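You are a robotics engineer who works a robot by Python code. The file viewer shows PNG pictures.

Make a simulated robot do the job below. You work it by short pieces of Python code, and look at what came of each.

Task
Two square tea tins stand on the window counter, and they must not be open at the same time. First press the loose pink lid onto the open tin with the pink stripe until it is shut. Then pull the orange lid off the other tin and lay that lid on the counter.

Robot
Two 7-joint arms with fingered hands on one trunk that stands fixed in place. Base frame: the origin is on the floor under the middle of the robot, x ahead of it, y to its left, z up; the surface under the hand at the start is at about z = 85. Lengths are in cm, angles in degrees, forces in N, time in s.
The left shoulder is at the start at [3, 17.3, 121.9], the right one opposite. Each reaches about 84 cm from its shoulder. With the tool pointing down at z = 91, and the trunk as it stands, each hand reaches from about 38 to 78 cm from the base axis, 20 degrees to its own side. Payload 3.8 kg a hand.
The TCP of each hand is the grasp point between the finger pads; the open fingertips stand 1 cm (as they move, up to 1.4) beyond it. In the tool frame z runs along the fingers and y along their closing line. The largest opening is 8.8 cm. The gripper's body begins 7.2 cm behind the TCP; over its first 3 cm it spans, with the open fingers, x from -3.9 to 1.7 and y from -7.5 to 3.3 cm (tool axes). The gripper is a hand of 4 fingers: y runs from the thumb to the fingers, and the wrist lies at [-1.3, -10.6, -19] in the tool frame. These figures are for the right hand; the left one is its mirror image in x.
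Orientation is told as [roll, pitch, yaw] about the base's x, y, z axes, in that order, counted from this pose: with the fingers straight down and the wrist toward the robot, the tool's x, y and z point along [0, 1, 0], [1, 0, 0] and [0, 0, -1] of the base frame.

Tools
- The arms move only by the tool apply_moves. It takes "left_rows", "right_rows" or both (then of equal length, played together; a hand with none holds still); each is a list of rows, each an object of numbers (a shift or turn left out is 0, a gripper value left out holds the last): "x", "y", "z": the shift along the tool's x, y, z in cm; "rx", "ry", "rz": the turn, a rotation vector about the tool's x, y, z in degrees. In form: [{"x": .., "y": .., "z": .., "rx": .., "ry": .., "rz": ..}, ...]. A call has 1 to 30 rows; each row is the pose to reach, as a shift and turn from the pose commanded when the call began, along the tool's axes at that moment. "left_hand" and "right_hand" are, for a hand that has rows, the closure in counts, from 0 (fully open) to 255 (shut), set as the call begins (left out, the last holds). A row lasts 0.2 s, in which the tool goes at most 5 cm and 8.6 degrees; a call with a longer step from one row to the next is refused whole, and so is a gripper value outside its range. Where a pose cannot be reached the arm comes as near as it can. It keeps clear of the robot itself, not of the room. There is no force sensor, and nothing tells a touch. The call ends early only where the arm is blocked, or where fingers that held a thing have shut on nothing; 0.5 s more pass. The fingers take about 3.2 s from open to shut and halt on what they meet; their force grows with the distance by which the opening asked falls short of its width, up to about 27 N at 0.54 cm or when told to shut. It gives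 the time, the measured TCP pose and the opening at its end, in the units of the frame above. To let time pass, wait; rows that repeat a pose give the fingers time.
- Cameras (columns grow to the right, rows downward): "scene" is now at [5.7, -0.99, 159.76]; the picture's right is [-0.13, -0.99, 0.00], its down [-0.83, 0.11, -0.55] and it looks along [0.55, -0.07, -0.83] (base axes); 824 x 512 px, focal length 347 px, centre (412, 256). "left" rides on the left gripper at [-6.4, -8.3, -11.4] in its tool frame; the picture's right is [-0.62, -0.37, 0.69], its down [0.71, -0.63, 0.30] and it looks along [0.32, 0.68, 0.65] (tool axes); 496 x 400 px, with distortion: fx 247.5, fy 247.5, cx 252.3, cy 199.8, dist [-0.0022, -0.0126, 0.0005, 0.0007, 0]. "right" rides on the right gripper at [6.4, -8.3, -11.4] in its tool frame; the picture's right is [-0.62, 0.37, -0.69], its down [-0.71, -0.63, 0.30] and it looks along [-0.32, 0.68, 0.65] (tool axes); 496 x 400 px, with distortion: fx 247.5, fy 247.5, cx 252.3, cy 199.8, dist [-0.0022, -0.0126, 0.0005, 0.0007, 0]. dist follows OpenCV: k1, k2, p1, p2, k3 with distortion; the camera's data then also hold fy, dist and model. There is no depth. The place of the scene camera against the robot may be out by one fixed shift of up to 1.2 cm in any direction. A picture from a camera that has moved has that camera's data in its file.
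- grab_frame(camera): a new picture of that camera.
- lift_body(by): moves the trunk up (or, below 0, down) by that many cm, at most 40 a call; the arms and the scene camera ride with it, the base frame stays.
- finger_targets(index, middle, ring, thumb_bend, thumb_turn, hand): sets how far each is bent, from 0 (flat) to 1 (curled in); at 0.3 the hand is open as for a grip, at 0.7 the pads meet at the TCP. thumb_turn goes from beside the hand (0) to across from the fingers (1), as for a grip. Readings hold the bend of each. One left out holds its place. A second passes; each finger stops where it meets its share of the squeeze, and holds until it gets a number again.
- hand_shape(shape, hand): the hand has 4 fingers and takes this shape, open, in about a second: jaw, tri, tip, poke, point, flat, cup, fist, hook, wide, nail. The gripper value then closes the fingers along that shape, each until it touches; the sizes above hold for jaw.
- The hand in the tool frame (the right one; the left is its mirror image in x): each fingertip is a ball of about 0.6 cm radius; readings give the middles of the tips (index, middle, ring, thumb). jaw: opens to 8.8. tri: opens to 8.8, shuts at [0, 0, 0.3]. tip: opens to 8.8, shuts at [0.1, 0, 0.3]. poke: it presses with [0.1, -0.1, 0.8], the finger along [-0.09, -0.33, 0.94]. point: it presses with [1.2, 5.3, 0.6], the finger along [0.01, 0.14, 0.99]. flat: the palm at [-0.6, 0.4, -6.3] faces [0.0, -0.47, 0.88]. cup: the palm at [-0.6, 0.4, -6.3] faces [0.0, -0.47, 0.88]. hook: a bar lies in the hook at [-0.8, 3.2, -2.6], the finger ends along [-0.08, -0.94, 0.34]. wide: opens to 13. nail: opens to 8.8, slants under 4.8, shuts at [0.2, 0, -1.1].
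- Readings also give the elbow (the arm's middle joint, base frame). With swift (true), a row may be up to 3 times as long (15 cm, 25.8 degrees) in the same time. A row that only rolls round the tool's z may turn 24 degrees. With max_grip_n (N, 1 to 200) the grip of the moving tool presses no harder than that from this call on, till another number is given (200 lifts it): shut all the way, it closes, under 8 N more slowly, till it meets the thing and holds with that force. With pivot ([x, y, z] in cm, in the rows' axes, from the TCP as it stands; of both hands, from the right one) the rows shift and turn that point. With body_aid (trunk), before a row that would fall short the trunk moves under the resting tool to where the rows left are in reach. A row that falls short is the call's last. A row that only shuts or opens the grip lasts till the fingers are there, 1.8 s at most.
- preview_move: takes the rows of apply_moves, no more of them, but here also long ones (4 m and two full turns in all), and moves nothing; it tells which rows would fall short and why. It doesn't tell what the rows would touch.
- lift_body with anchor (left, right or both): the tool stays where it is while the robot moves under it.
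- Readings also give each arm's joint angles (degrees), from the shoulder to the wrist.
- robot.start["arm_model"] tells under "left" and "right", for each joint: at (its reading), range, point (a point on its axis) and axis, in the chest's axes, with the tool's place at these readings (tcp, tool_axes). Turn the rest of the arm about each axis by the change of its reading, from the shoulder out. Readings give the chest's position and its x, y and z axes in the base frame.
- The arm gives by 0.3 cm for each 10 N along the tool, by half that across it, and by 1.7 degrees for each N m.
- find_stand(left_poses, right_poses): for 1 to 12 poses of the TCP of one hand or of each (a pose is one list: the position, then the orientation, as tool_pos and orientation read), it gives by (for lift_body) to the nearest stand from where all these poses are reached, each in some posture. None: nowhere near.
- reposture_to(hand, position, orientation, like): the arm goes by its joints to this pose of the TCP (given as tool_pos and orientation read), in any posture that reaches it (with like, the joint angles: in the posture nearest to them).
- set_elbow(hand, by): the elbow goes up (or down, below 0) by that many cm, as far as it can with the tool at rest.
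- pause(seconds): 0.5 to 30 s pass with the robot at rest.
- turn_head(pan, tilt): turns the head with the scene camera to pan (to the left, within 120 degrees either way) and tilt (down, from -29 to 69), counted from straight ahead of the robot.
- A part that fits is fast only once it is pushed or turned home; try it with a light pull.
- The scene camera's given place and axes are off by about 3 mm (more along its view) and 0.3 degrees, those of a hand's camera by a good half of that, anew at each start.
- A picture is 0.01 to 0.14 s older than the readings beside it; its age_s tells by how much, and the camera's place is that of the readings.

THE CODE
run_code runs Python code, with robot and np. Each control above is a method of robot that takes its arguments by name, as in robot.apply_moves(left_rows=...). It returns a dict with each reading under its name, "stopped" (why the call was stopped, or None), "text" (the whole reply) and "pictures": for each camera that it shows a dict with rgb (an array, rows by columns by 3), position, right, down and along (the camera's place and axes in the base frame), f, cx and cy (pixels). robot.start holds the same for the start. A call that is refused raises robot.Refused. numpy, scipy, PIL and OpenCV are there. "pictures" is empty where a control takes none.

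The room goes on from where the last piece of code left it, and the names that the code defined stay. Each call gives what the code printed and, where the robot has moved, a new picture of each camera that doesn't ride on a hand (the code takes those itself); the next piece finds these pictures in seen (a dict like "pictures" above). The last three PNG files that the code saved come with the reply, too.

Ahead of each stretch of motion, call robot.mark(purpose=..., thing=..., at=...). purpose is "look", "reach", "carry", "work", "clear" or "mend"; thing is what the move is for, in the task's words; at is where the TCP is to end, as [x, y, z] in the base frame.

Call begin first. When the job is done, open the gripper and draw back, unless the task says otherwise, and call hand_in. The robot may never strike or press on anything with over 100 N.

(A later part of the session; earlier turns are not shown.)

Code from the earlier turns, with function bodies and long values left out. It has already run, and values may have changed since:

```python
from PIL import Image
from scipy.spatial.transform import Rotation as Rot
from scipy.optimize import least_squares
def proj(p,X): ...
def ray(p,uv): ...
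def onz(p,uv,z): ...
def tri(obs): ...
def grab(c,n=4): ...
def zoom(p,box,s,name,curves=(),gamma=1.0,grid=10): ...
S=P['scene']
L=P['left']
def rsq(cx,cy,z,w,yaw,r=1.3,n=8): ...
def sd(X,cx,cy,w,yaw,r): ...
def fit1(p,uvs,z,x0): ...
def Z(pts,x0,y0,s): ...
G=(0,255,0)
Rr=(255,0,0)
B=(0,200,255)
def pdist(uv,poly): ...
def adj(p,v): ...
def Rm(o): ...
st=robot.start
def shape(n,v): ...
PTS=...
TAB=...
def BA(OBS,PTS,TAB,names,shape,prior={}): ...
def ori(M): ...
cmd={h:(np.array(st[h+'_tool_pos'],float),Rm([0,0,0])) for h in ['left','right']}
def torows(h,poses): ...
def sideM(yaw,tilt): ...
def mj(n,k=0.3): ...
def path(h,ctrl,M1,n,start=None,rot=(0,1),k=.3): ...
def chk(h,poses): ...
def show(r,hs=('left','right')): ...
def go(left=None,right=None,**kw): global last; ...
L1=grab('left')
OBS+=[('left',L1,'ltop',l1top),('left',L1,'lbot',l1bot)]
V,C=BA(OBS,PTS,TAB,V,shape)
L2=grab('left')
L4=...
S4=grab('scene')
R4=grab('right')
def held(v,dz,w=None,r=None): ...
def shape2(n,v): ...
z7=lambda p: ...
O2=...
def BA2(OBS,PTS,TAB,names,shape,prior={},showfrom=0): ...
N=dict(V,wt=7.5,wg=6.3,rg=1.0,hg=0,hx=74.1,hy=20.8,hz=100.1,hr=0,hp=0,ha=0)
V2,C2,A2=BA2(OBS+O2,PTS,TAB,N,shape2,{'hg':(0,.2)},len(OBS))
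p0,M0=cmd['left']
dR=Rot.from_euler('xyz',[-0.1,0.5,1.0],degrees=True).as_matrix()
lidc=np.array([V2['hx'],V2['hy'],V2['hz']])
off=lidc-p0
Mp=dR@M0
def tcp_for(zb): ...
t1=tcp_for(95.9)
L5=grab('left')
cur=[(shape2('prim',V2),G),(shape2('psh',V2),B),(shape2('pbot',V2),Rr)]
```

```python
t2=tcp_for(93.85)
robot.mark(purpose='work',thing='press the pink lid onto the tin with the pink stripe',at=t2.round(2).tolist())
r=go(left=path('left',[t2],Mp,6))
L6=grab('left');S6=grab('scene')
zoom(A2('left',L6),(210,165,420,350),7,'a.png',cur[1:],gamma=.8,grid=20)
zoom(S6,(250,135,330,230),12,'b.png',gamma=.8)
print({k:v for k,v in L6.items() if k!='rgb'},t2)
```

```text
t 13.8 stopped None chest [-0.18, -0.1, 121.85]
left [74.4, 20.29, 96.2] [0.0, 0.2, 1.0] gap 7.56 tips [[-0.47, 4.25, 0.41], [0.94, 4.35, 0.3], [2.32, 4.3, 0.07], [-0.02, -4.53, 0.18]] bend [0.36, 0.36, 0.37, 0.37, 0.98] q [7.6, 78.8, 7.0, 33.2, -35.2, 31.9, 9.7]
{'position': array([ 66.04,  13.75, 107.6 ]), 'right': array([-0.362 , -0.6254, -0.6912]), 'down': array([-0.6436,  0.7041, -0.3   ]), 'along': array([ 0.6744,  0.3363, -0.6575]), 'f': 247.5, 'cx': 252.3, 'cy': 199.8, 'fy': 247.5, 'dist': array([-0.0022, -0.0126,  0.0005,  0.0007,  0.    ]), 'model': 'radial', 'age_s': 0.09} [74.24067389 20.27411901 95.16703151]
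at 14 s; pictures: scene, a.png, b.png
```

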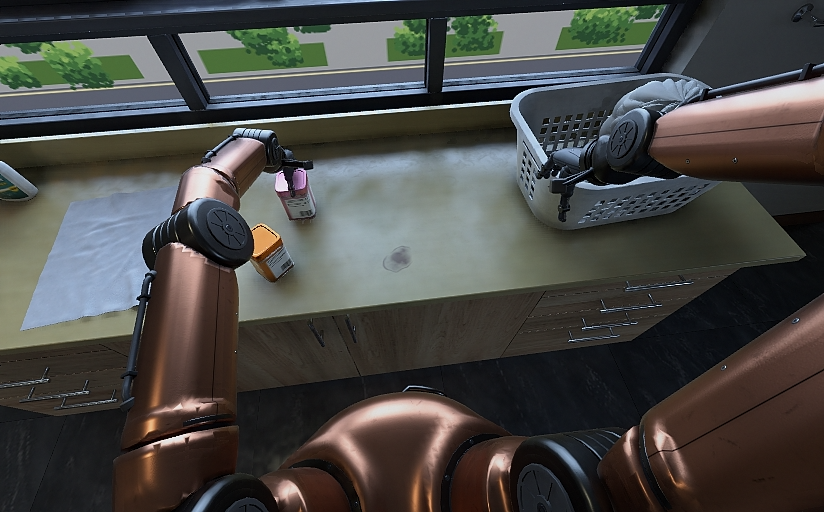

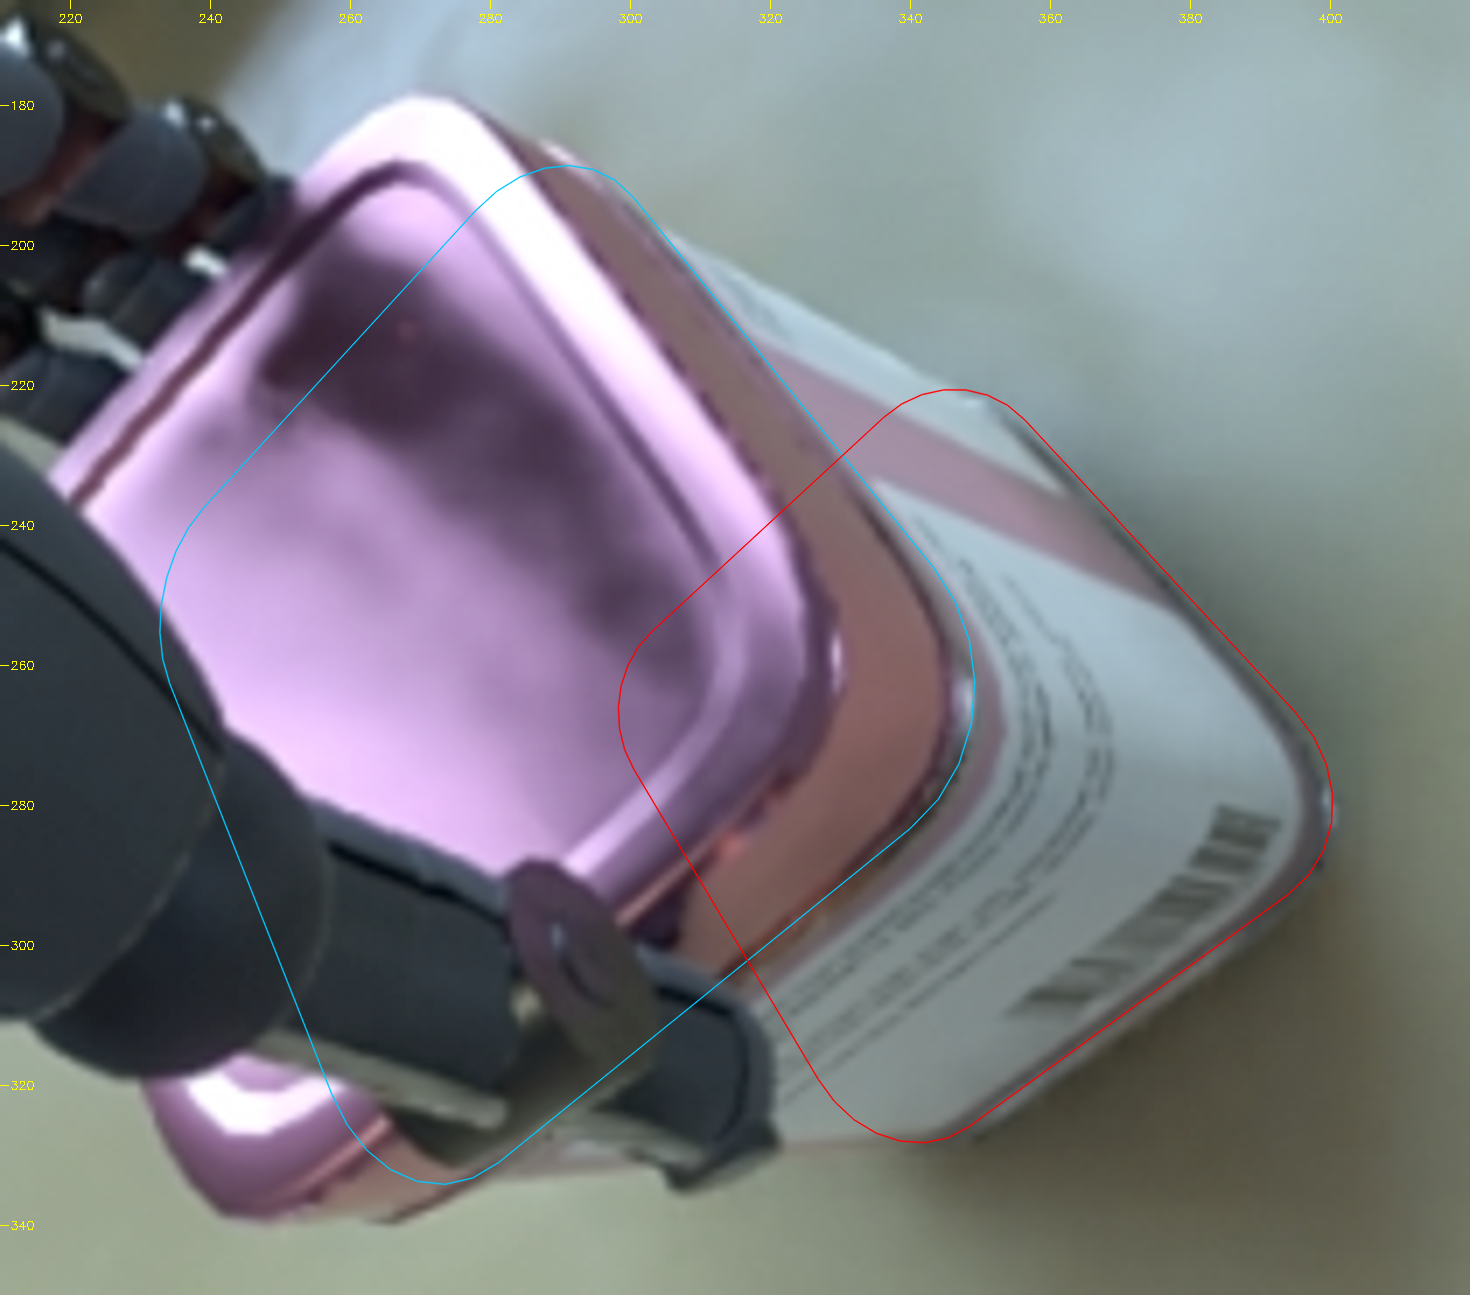

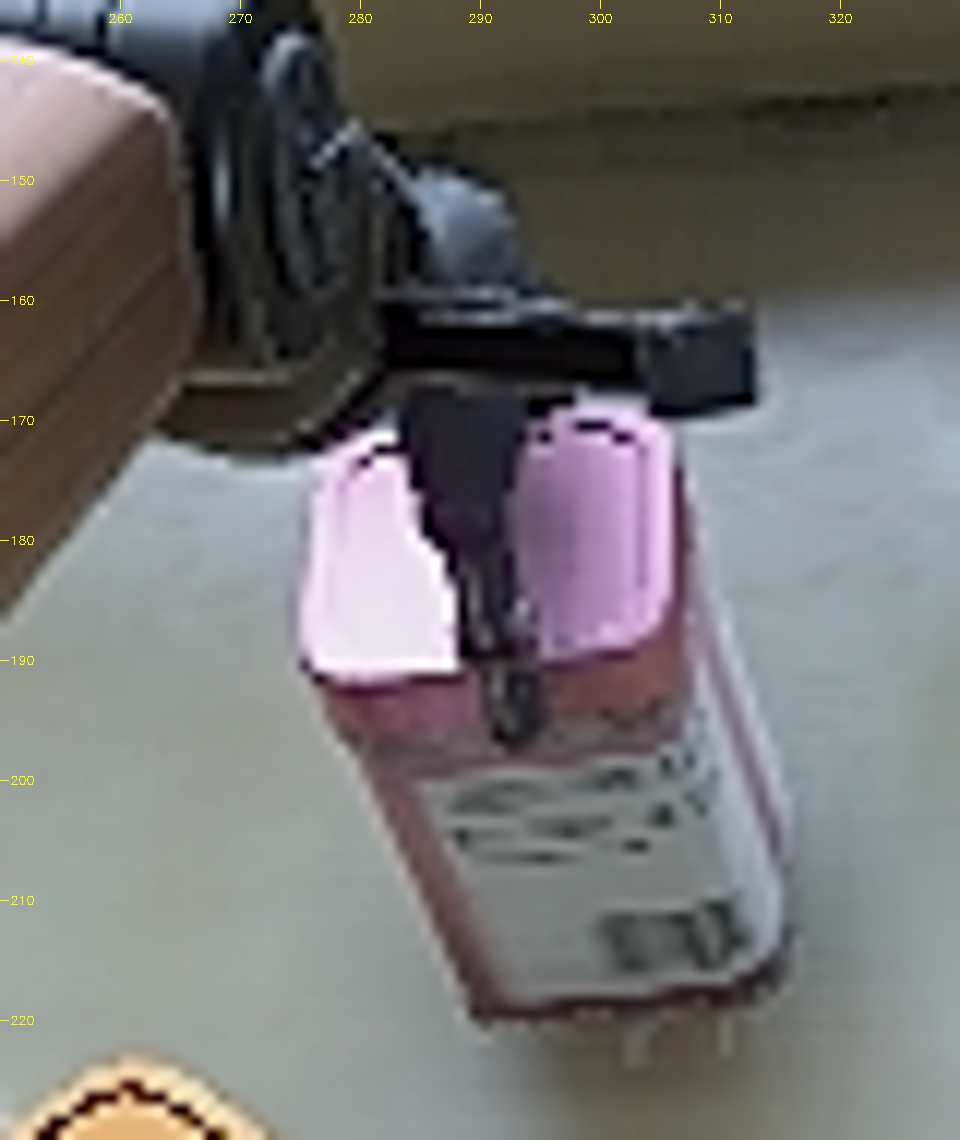

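```python
a=zoom(L5,(300,225,375,320),10,None,gamma=.7);b=zoom(L6,(300,225,375,320),10,None,gamma=.7)
Image.fromarray(np.hstack([a,b])).save('a.png')
a=zoom(S,(230,215,300,290),12,None,gamma=.7);b=zoom(S6,(262,155,332,230),12,None,gamma=.7)
Image.fromarray(np.hstack([a,b])).save('b.png')
```

```text
at 14 s; pictures: a.png, b.png
```

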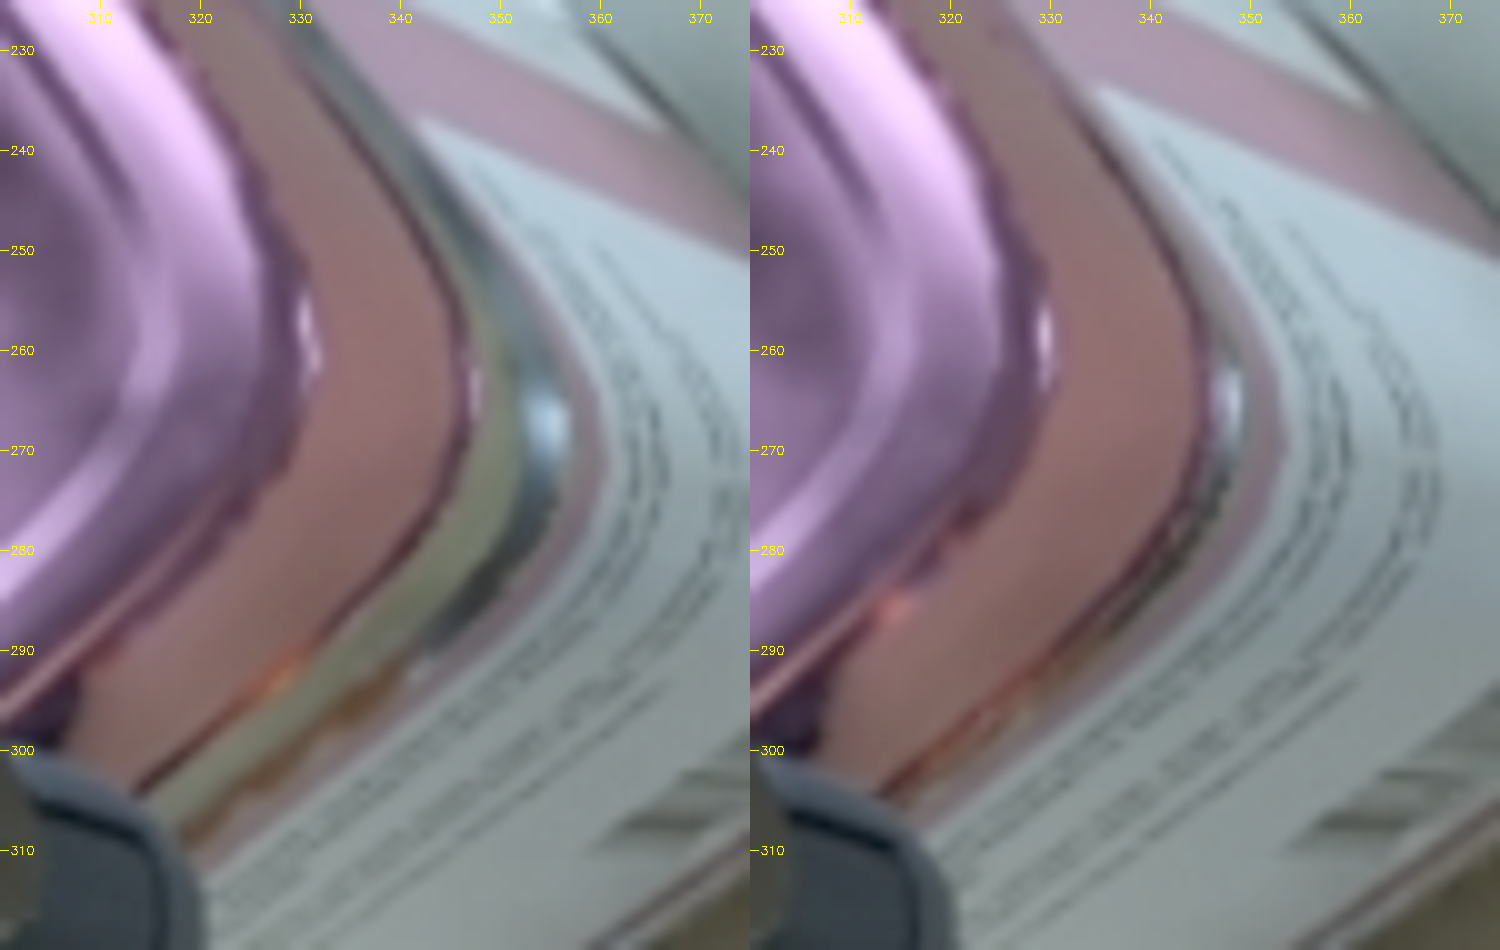

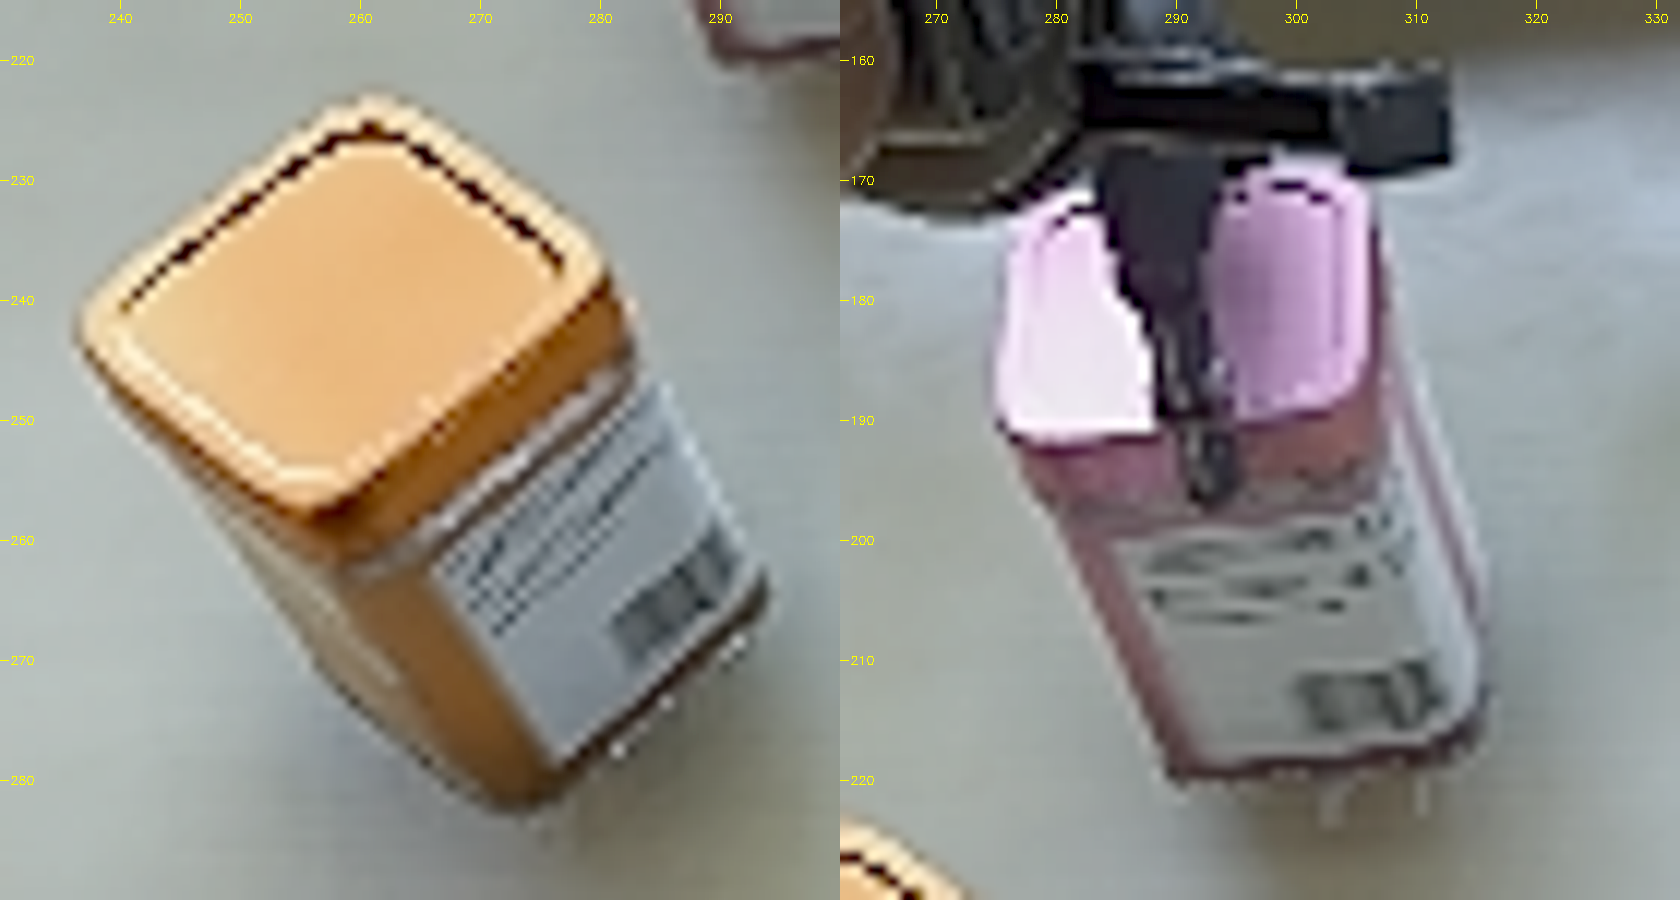

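```python
t3=np.array([t2[0],t2[1],96.9])
robot.mark(purpose='work',thing='check the pink lid with a light pull',at=t3.round(2).tolist())
r=go(left=path('left',[t3],Mp,4))
L7=grab('left');S7=grab('scene')
zoom(A2('left',L7),(210,165,420,350),7,'a.png',cur[1:],gamma=.8,grid=20)
a=zoom(S6,(262,155,332,230),12,None,gamma=.7);b=zoom(S7,(262,155,332,230),12,None,gamma=.7)
Image.fromarray(np.hstack([a,b])).save('b.png')
a=zoom(L6,(300,225,375,320),10,None,gamma=.7);b=zoom(L7,(300,225,375,320),10,None,gamma=.7)
Image.fromarray(np.hstack([a,b])).save('c.png')
```

```text
t 15.0 stopped None chest [0.03, -0.08, 121.95]
left [74.22, 20.2, 96.66] [-0.1, 0.8, 0.8] gap 7.56 tips [[-0.47, 4.25, 0.41], [0.94, 4.35, 0.3], [2.32, 4.3, 0.07], [-0.09, -4.49, 0.23]] bend [0.36, 0.36, 0.37, 0.37, 0.98] q [7.3, 77.2, 6.6, 35.2, -35.1, 32.1, 10.2]
at 15 s; pictures: scene, a.png, b.png, c.png
```

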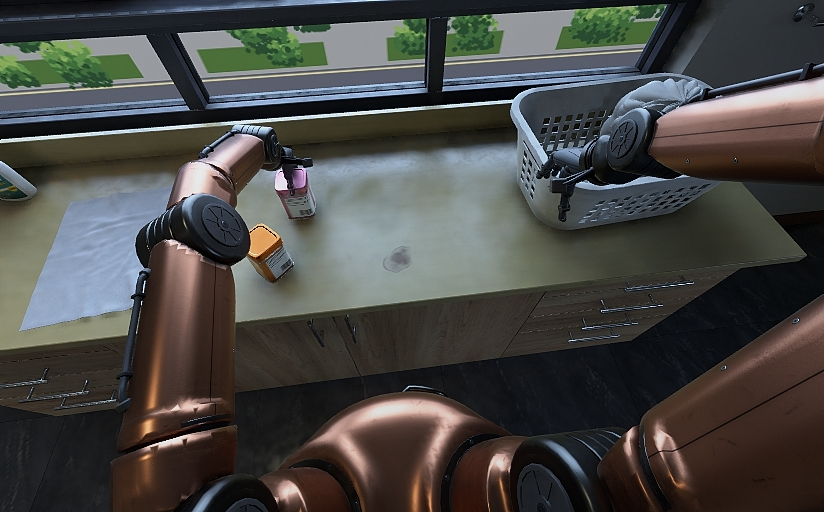

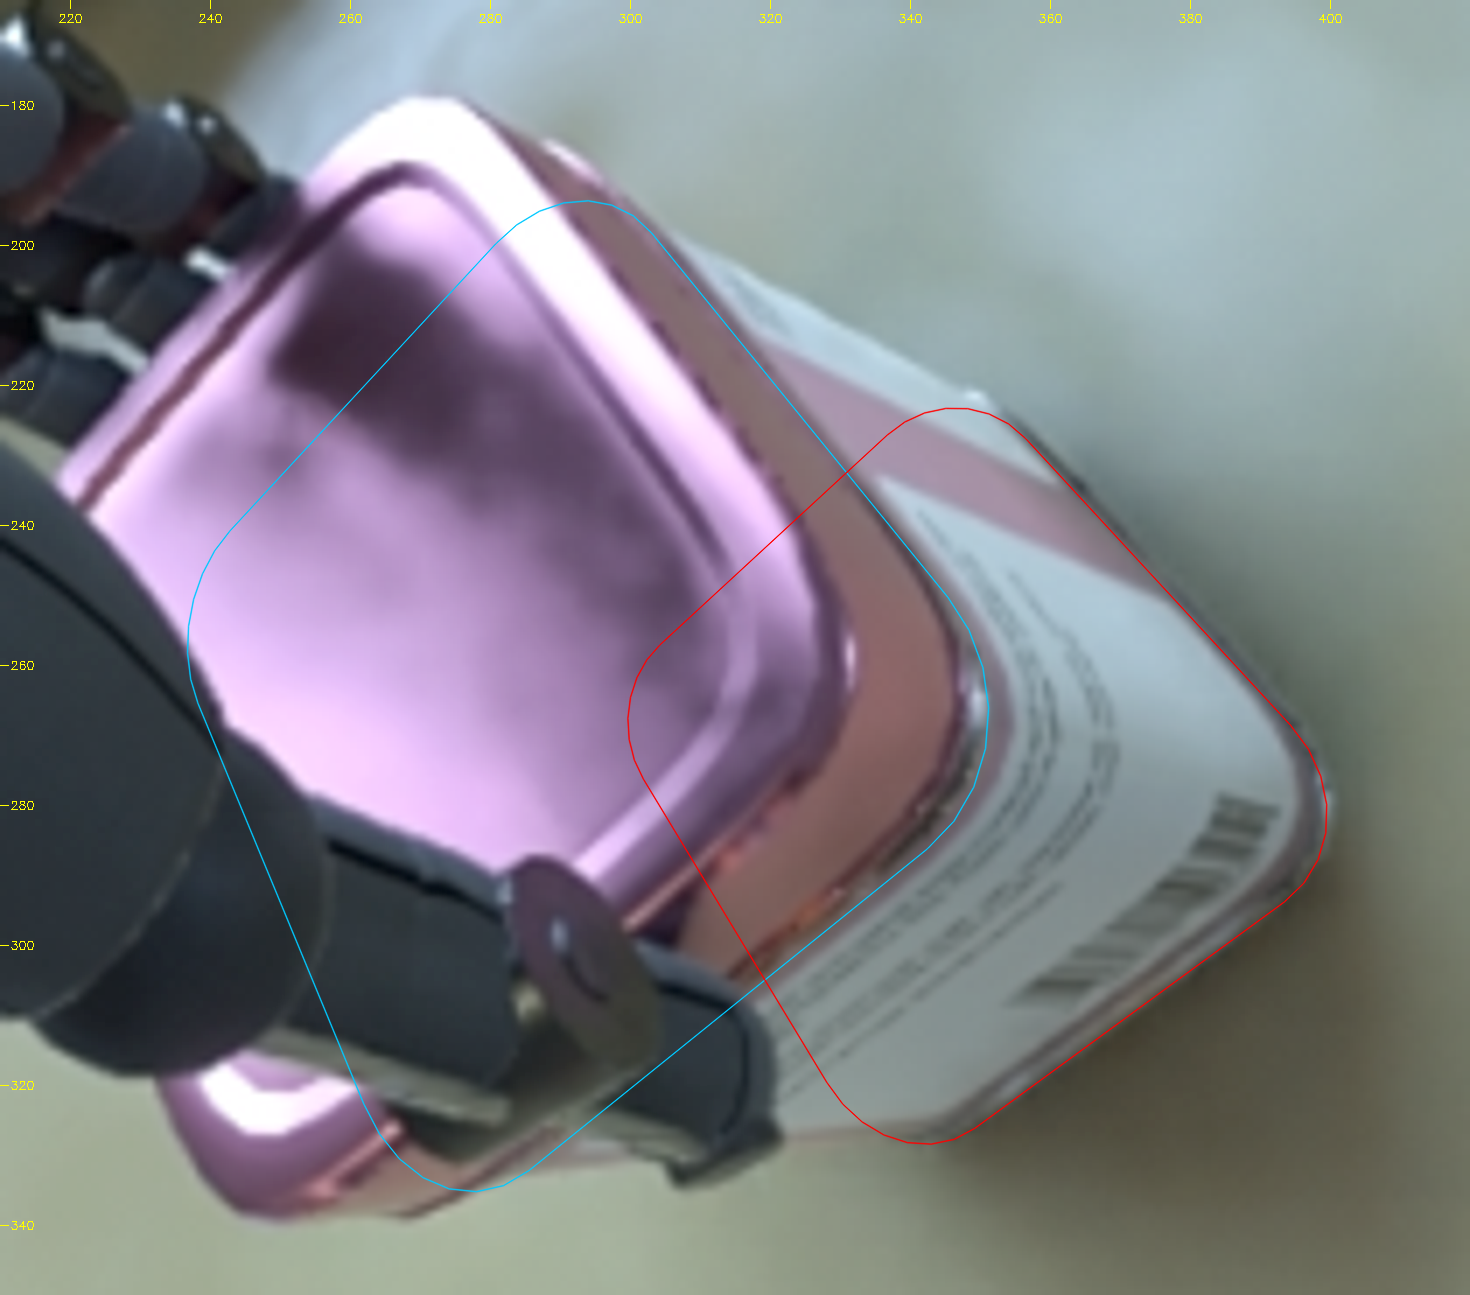

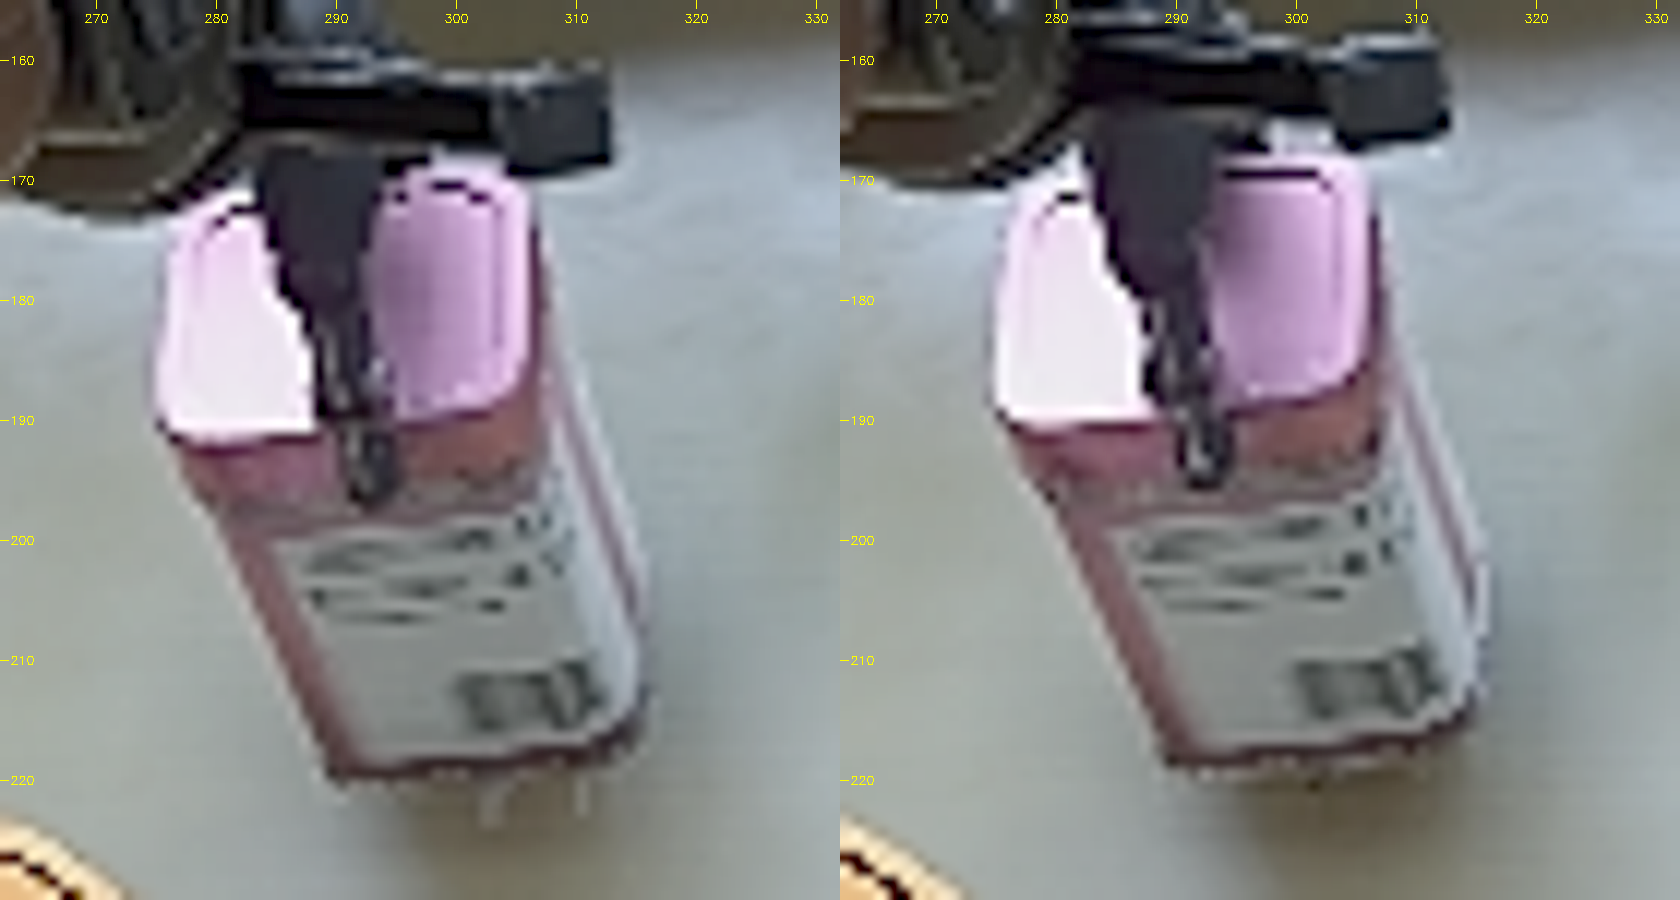

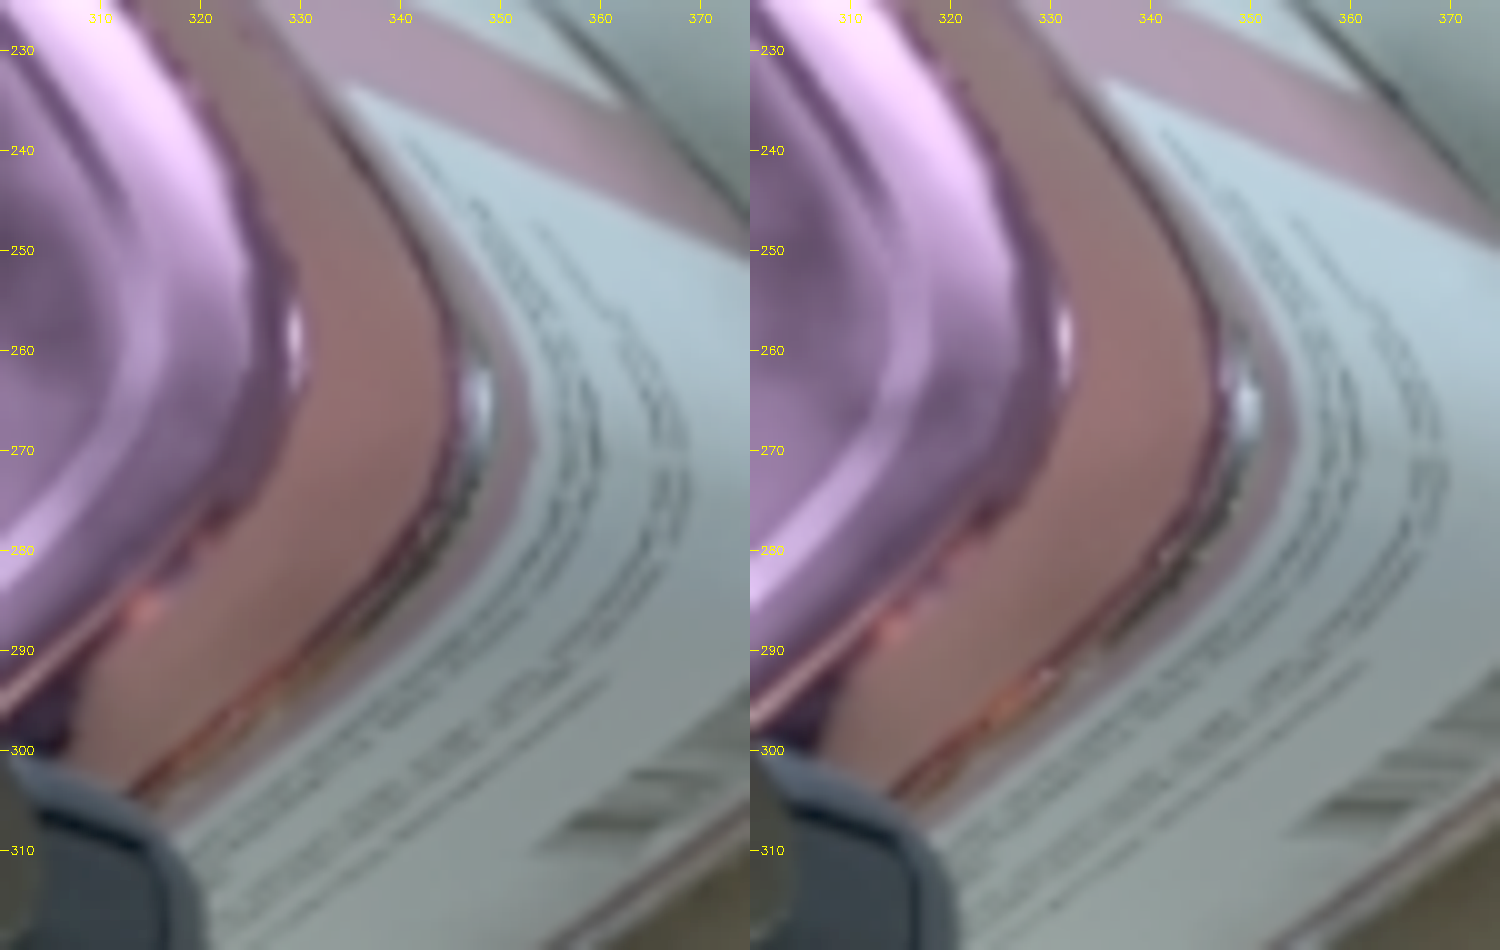

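```python
t4=np.array([t2[0],t2[1],96.1])
robot.mark(purpose='work',thing='set the shut tin with the pink stripe back on the counter',at=t4.round(2).tolist())
r=go(left=path('left',[t4],Mp,3))
robot.mark(purpose='clear',thing='the pink lid',at=t4.round(2).tolist())
r=go(left=[cmd['left']],left_hand=0)
L8=grab('left')
zoom(A2('left',L8),(190,150,420,350),6,'a.png',cur[1:],gamma=.8,grid=20)
# finger outline in the tool frame
M=Rm([0,0,0]);p=np.array(st['left_tool_pos'])
for n,uv,x in [('DIP',(236,188),-.5),('PIP',(217,185),-.5),('base',(182,180),-.5),('tIP',(287,314),0),('t2',(250,293),0),('t3',(228,282),0)]:
    d=M.T@ray(L,uv);c=M.T@(L['position']-p);print(n,np.round(c+d*(x-c[0])/d[0],1))
oc=np.array([V2['ox'],V2['oy'],0]);oa=V2['oa']
Ml=Rm([0,0,oa-90]);Mr=sideM(oa,20)
u=np.array([np.cos(np.radians(oa)),np.sin(np.radians(oa)),0])
gl=oc+[0,0,96.25]-Ml@[0.45,-0.06,0];gr=oc-1.0*u+[0,0,90.2]
hl=gl+[0,0,5.5];hr=gr-8*Mr[:,2]
lp=path('left',[t4+[0,0,9],t4+[-2,0,9],hl+[3,-1,3],hl],Ml,16,rot=(.15,1));lp+=[lp[-1]]*8
rp=path('right',[[46,-5,108],hr-10*Mr[:,2]+[2,-2,0],hr],Mr,24,rot=(0,.95),k=.2)
print(chk('left',lp),chk('right',rp))
for a,b in zip(lp,rp): print(np.round(a[0],1),np.round(ori(a[1])[2]),np.round(b[0],1),'wrist',np.round(b[0]+b[1]@[-1.3,-10.6,-19],1))
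print(robot.preview_move(left_rows=torows('left',lp+[(hl,Ml),(gl,Ml),(hl,Ml),([68,35.5,95],Ml),([68,35.5,86.5],Ml)]),right_rows=torows('right',rp+[(gr,Mr)]*5))['text'])
print('cloth',onz(A2('scene',S),(200.8,294.7),85.2),onz(A2('scene',S),(213.8,179.8),85.2))
```

```text
t 16.0 stopped None chest [-0.01, -0.09, 121.96]
left [74.34, 20.17, 96.26] [-0.1, 0.7, 0.9] gap 7.56 tips [[-0.47, 4.25, 0.41], [0.94, 4.35, 0.3], [2.32, 4.3, 0.07], [-0.06, -4.59, 0.24]] bend [0.36, 0.36, 0.37, 0.37, 0.98] q [7.5, 78.0, 6.7, 34.5, -35.1, 31.9, 10.0]
t 17.8 stopped None chest [-0.0, -0.08, 121.95]
left [74.16, 20.22, 96.19] [-0.1, 0.7, 0.8] gap 7.98 tips [[-0.45, 4.86, 0.19], [0.83, 5.04, 0.27], [2.28, 5.06, 0.07], [0.03, -4.95, 0.1]] bend [0.32, 0.3, 0.3, 0.35, 0.97] q [7.5, 78.0, 6.6, 34.7, -35.1, 31.6, 10.1]
DIP [-0.5  4.8 -0.8]
PIP [-0.5  4.  -2.8]
base [-0.5  2.8 -5.6]
tIP [ 0.  -4.5 -1.3]
t2 [ 0.  -3.6 -3.2]
t3 [ 0.  -3.1 -4.3]
(np.float64(2.047275369637777), np.float64(4.396718578999022)) (np.float64(2.7748339948530467), np.float64(4.208104886062693))
[74.2 20.3 96.4] 1.0 [ 45.  -30.6 114.9] wrist [ 34.3 -32.  133.8]
[74.2 20.3 97.4] 1.0 [ 45.1 -29.3 114.5] wrist [ 34.1 -31.1 133.3]
[74.1 20.3 98.9] 1.0 [ 45.1 -27.4 114. ] wrist [ 33.8 -29.6 132.5]
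[ 73.8  20.4 100.7] -1.0 [ 45.2 -25.  113.2] wrist [ 33.4 -27.8 131.3]
[ 72.8  20.6 102.5] -5.0 [ 45.3 -22.3 112.4] wrist [ 32.9 -25.8 130. ]
[ 71.2  21.1 103.6] -9.0 [ 45.4 -19.7 111.5] wrist [ 32.4 -23.8 128.6]
[ 69.3  21.6 104.1] -14.0 [ 45.4 -17.1 110.6] wrist [ 31.9 -21.7 127. ]
[ 67.4  22.3 104.3] -18.0 [ 45.5 -14.5 109.6] wrist [ 31.4 -19.6 125.4]
[ 65.4  22.9 104.3] -23.0 [ 45.6 -11.9 108.6] wrist [ 30.9 -17.4 123.8]
[ 63.5  23.6 104.2] -27.0 [ 45.6  -9.4 107.5] wrist [ 30.4 -15.2 122. ]
[ 61.6  24.3 103.9] -31.0 [ 45.7  -6.8 106.4] wrist [ 29.9 -12.9 120.2]
[ 59.7  25.  103.5] -36.0 [ 45.8  -4.3 105.3] wrist [ 29.4 -10.6 118.3]
[ 58.   25.6 103. ] -40.0 [ 45.9  -1.8 104.2] wrist [ 29.   -8.2 116.3]
[ 56.7  26.  102.5] -43.0 [ 46.    0.8 103. ] wrist [ 28.6  -5.8 114.3]
[ 56.   26.3 102. ] -45.0 [ 46.2   3.2 101.7] wrist [ 28.2  -3.3 112.3]
[ 55.7  26.4 101.8] -46.0 [ 46.4   5.7 100.5] wrist [ 28.   -0.8 110.2]
[ 55.7  26.4 101.8] -46.0 [46.6  8.2 99.2] wrist [ 27.7   1.8 108.1]
[ 55.7  26.4 101.8] -46.0 [46.9 10.6 98. ] wrist [ 27.6   4.4 105.9]
[ 55.7  26.4 101.8] -46.0 [47.4 13.  96.7] wrist [ 27.6   7.1 103.8]
[ 55.7  26.4 101.8] -46.0 [47.9 15.4 95.4] wrist [ 27.8   9.8 101.7]
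[ 55.7  26.4 101.8] -46.0 [48.5 17.6 94.4] wrist [28.1 12.3 99.9]
[ 55.7  26.4 101.8] -46.0 [49.2 19.3 93.6] wrist [28.7 14.2 98.8]
[ 55.7  26.4 101.8] -46.0 [49.7 20.4 93.1] wrist [29.2 15.2 98.4]
[ 55.7  26.4 101.8] -46.0 [49.9 20.8 92.9] wrist [29.4 15.6 98.2]
left hand would fall short: row 28, 29 (row 28: the arm is stretched; short by 2.4 cm and 0.0 degrees; no clear posture reaches the last pose from here; with body_aid the robot looks for a place from which the rows are in reach)
left fingertips at the last pose, as now bent (base frame): [[71.1, 31.6, 86.4], [72.2, 32.5, 86.3], [73.2, 33.5, 86.6], [64.5, 39.0, 86.5]]
right fingertips at the last pose, as now bent (base frame): [[58.9, 22.8, 90.6], [58.7, 22.4, 89.3], [58.1, 21.9, 88.0], [51.8, 29.7, 90.2]]
cloth [50.32448975 43.72188691 85.2       ] [89.76580104 47.787706   85.2       ]
at 19 s; pictures: scene, a.png
```

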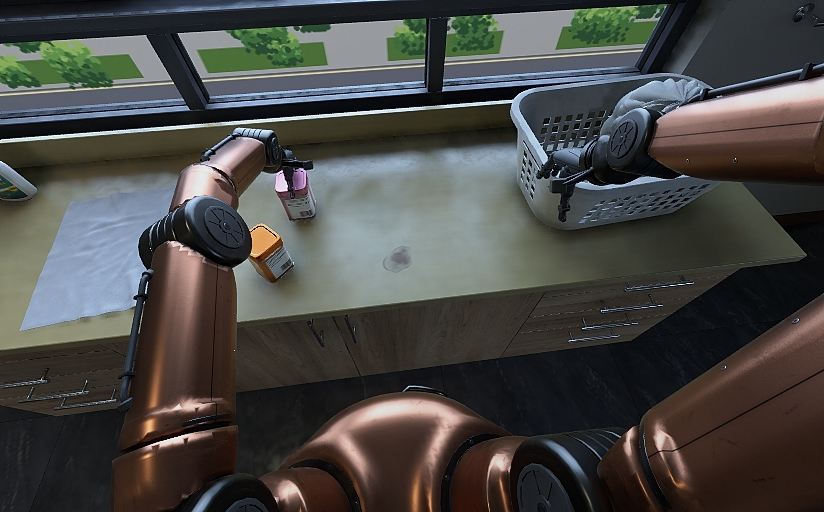

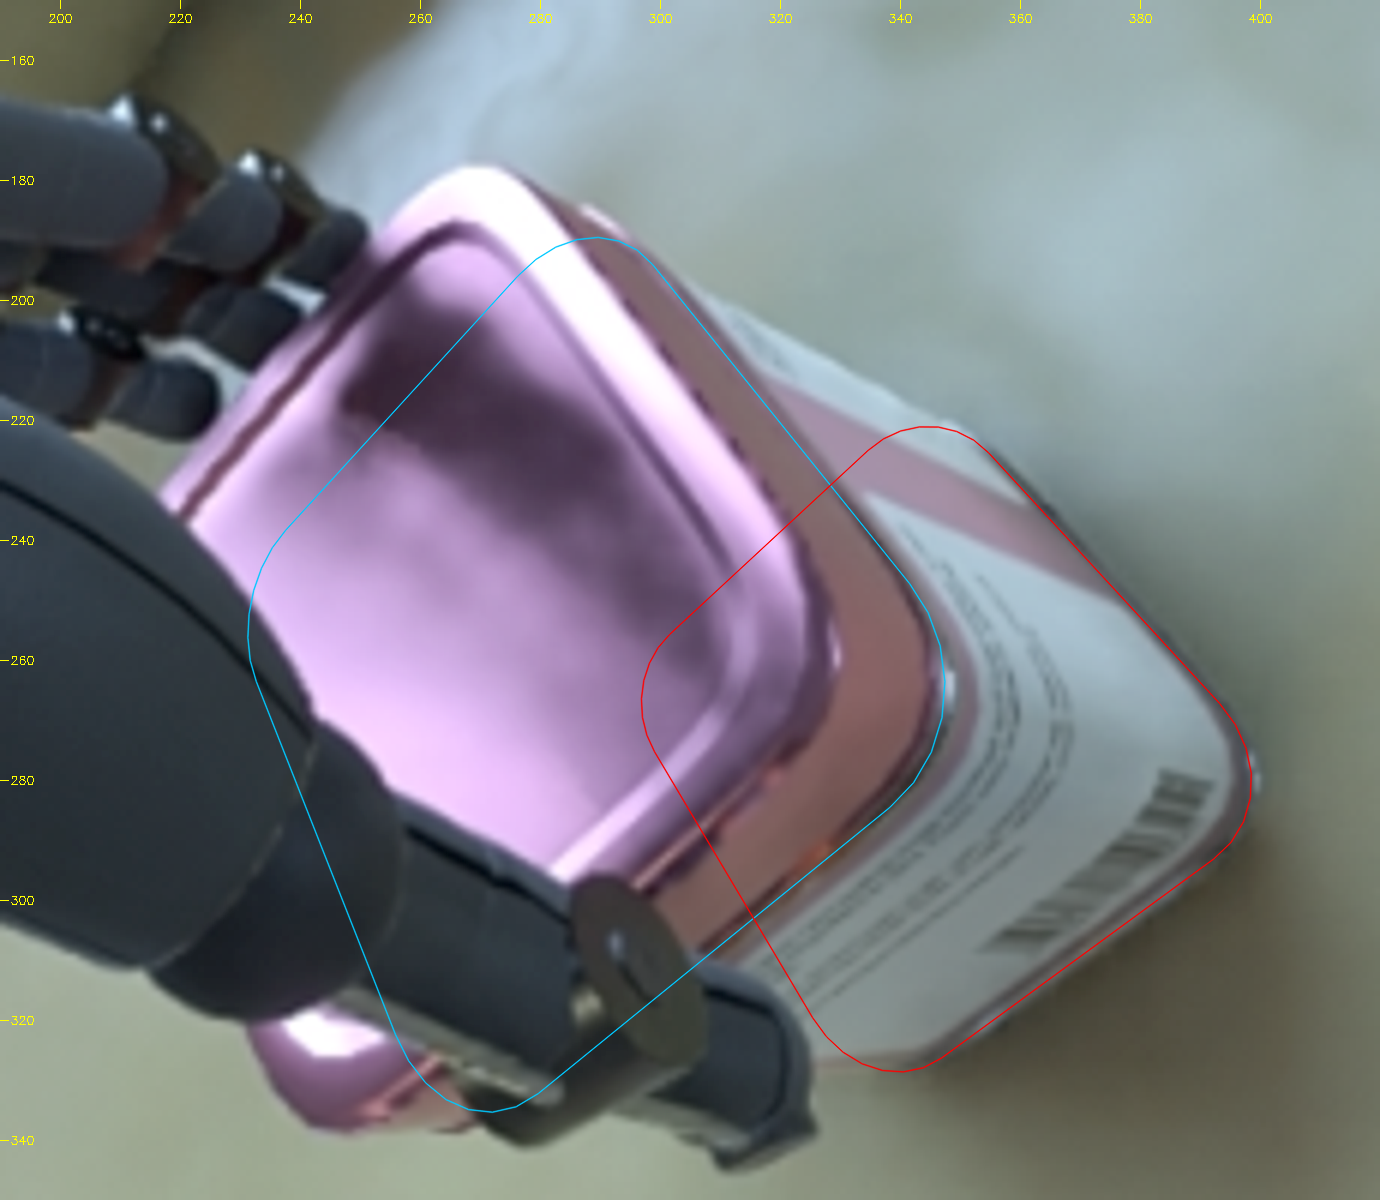

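```python
Mr=sideM(oa,12)
gr=oc-1.7*u+[0,0,90.5];hr=gr-7*Mr[:,2]
lp=path('left',[t4+[0,0,9],t4+[-2,0,9],hl+[3,-1,3],hl],Ml,15,rot=(.15,1));lp+=[lp[-1]]*5
rp=path('right',[[46,-5,108],hr-10*Mr[:,2]+[2,-2,0],hr],Mr,20,rot=(0,.95),k=.2)
print(chk('left',lp),chk('right',rp))
pv=robot.preview_move(left_rows=torows('left',lp+[(hl,Ml),(gl,Ml),(hl,Ml),([63,9,98],Ml),([63,9,86.5],Ml)]),right_rows=torows('right',rp+[(gr,Mr)]*5))['text'];print(pv)
pv=robot.preview_move(left_rows=torows('left',lp+[(hl,Ml),(gl,Ml),(hl,Ml)]),right_rows=torows('right',rp+[(gr,Mr)]*3))['text']
if pv.startswith('every'):
    robot.mark(purpose='reach',thing='the orange lid and its tin',at=hl.round(2).tolist())
    r=go(left=lp,right=rp,left_hand=0,right_hand=0)
    L9=grab('left');R9=grab('right')
    oc_cur=[(shape2('otop',V2),G),(shape2('olow',V2),B),(shape2('obot',V2),Rr)]
    zoom(A2('left',L9),(190,150,496,400),4,'a.png',oc_cur,gamma=.8,grid=20)
    zoom(A2('right',R9),(0,0,496,400),3,'b.png',oc_cur,gamma=.8,grid=20)
else: print(pv)
```

```text
(np.float64(2.1837244373765037), np.float64(4.689833150932289)) (np.float64(3.3557846683251746), np.float64(5.452991754702493))
every row is in reach
left fingertips at the last pose, as now bent (base frame): [[66.1, 5.1, 86.3], [67.2, 6.0, 86.2], [68.2, 6.9, 86.5], [59.5, 12.5, 86.4]]
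right fingertips at the last pose, as now bent (base frame): [[58.3, 22.2, 91.0], [58.3, 22.0, 89.6], [57.8, 21.6, 88.3], [51.3, 29.2, 90.5]]
t 25.8 stopped None chest [-0.0, -0.06, 121.98]
left [55.85, 26.24, 101.8] [0.0, 0.1, -45.5] gap 7.98 tips [[-0.45, 4.86, 0.19], [0.83, 5.04, 0.27], [2.24, 4.98, 0.0], [0.03, -4.95, 0.1]] bend [0.32, 0.3, 0.3, 0.35, 0.97] q [48.4, 50.9, 45.1, 88.5, -33.5, 32.1, -46.8]
right [49.69, 20.75, 91.9] [77.9, -0.3, -45.7] gap 8.77 tips [[0.52, 4.92, 0.21], [-0.9, 5.01, 0.28], [-2.32, 4.98, 0.07], [0.0, -5.03, 0.08]] bend [0.3, 0.3, 0.3, 0.3, 0.97] q [-19.4, 99.5, 20.1, 87.5, 15.8, -91.1, 44.8]
at 27 s; pictures: scene, a.png, b.png
```

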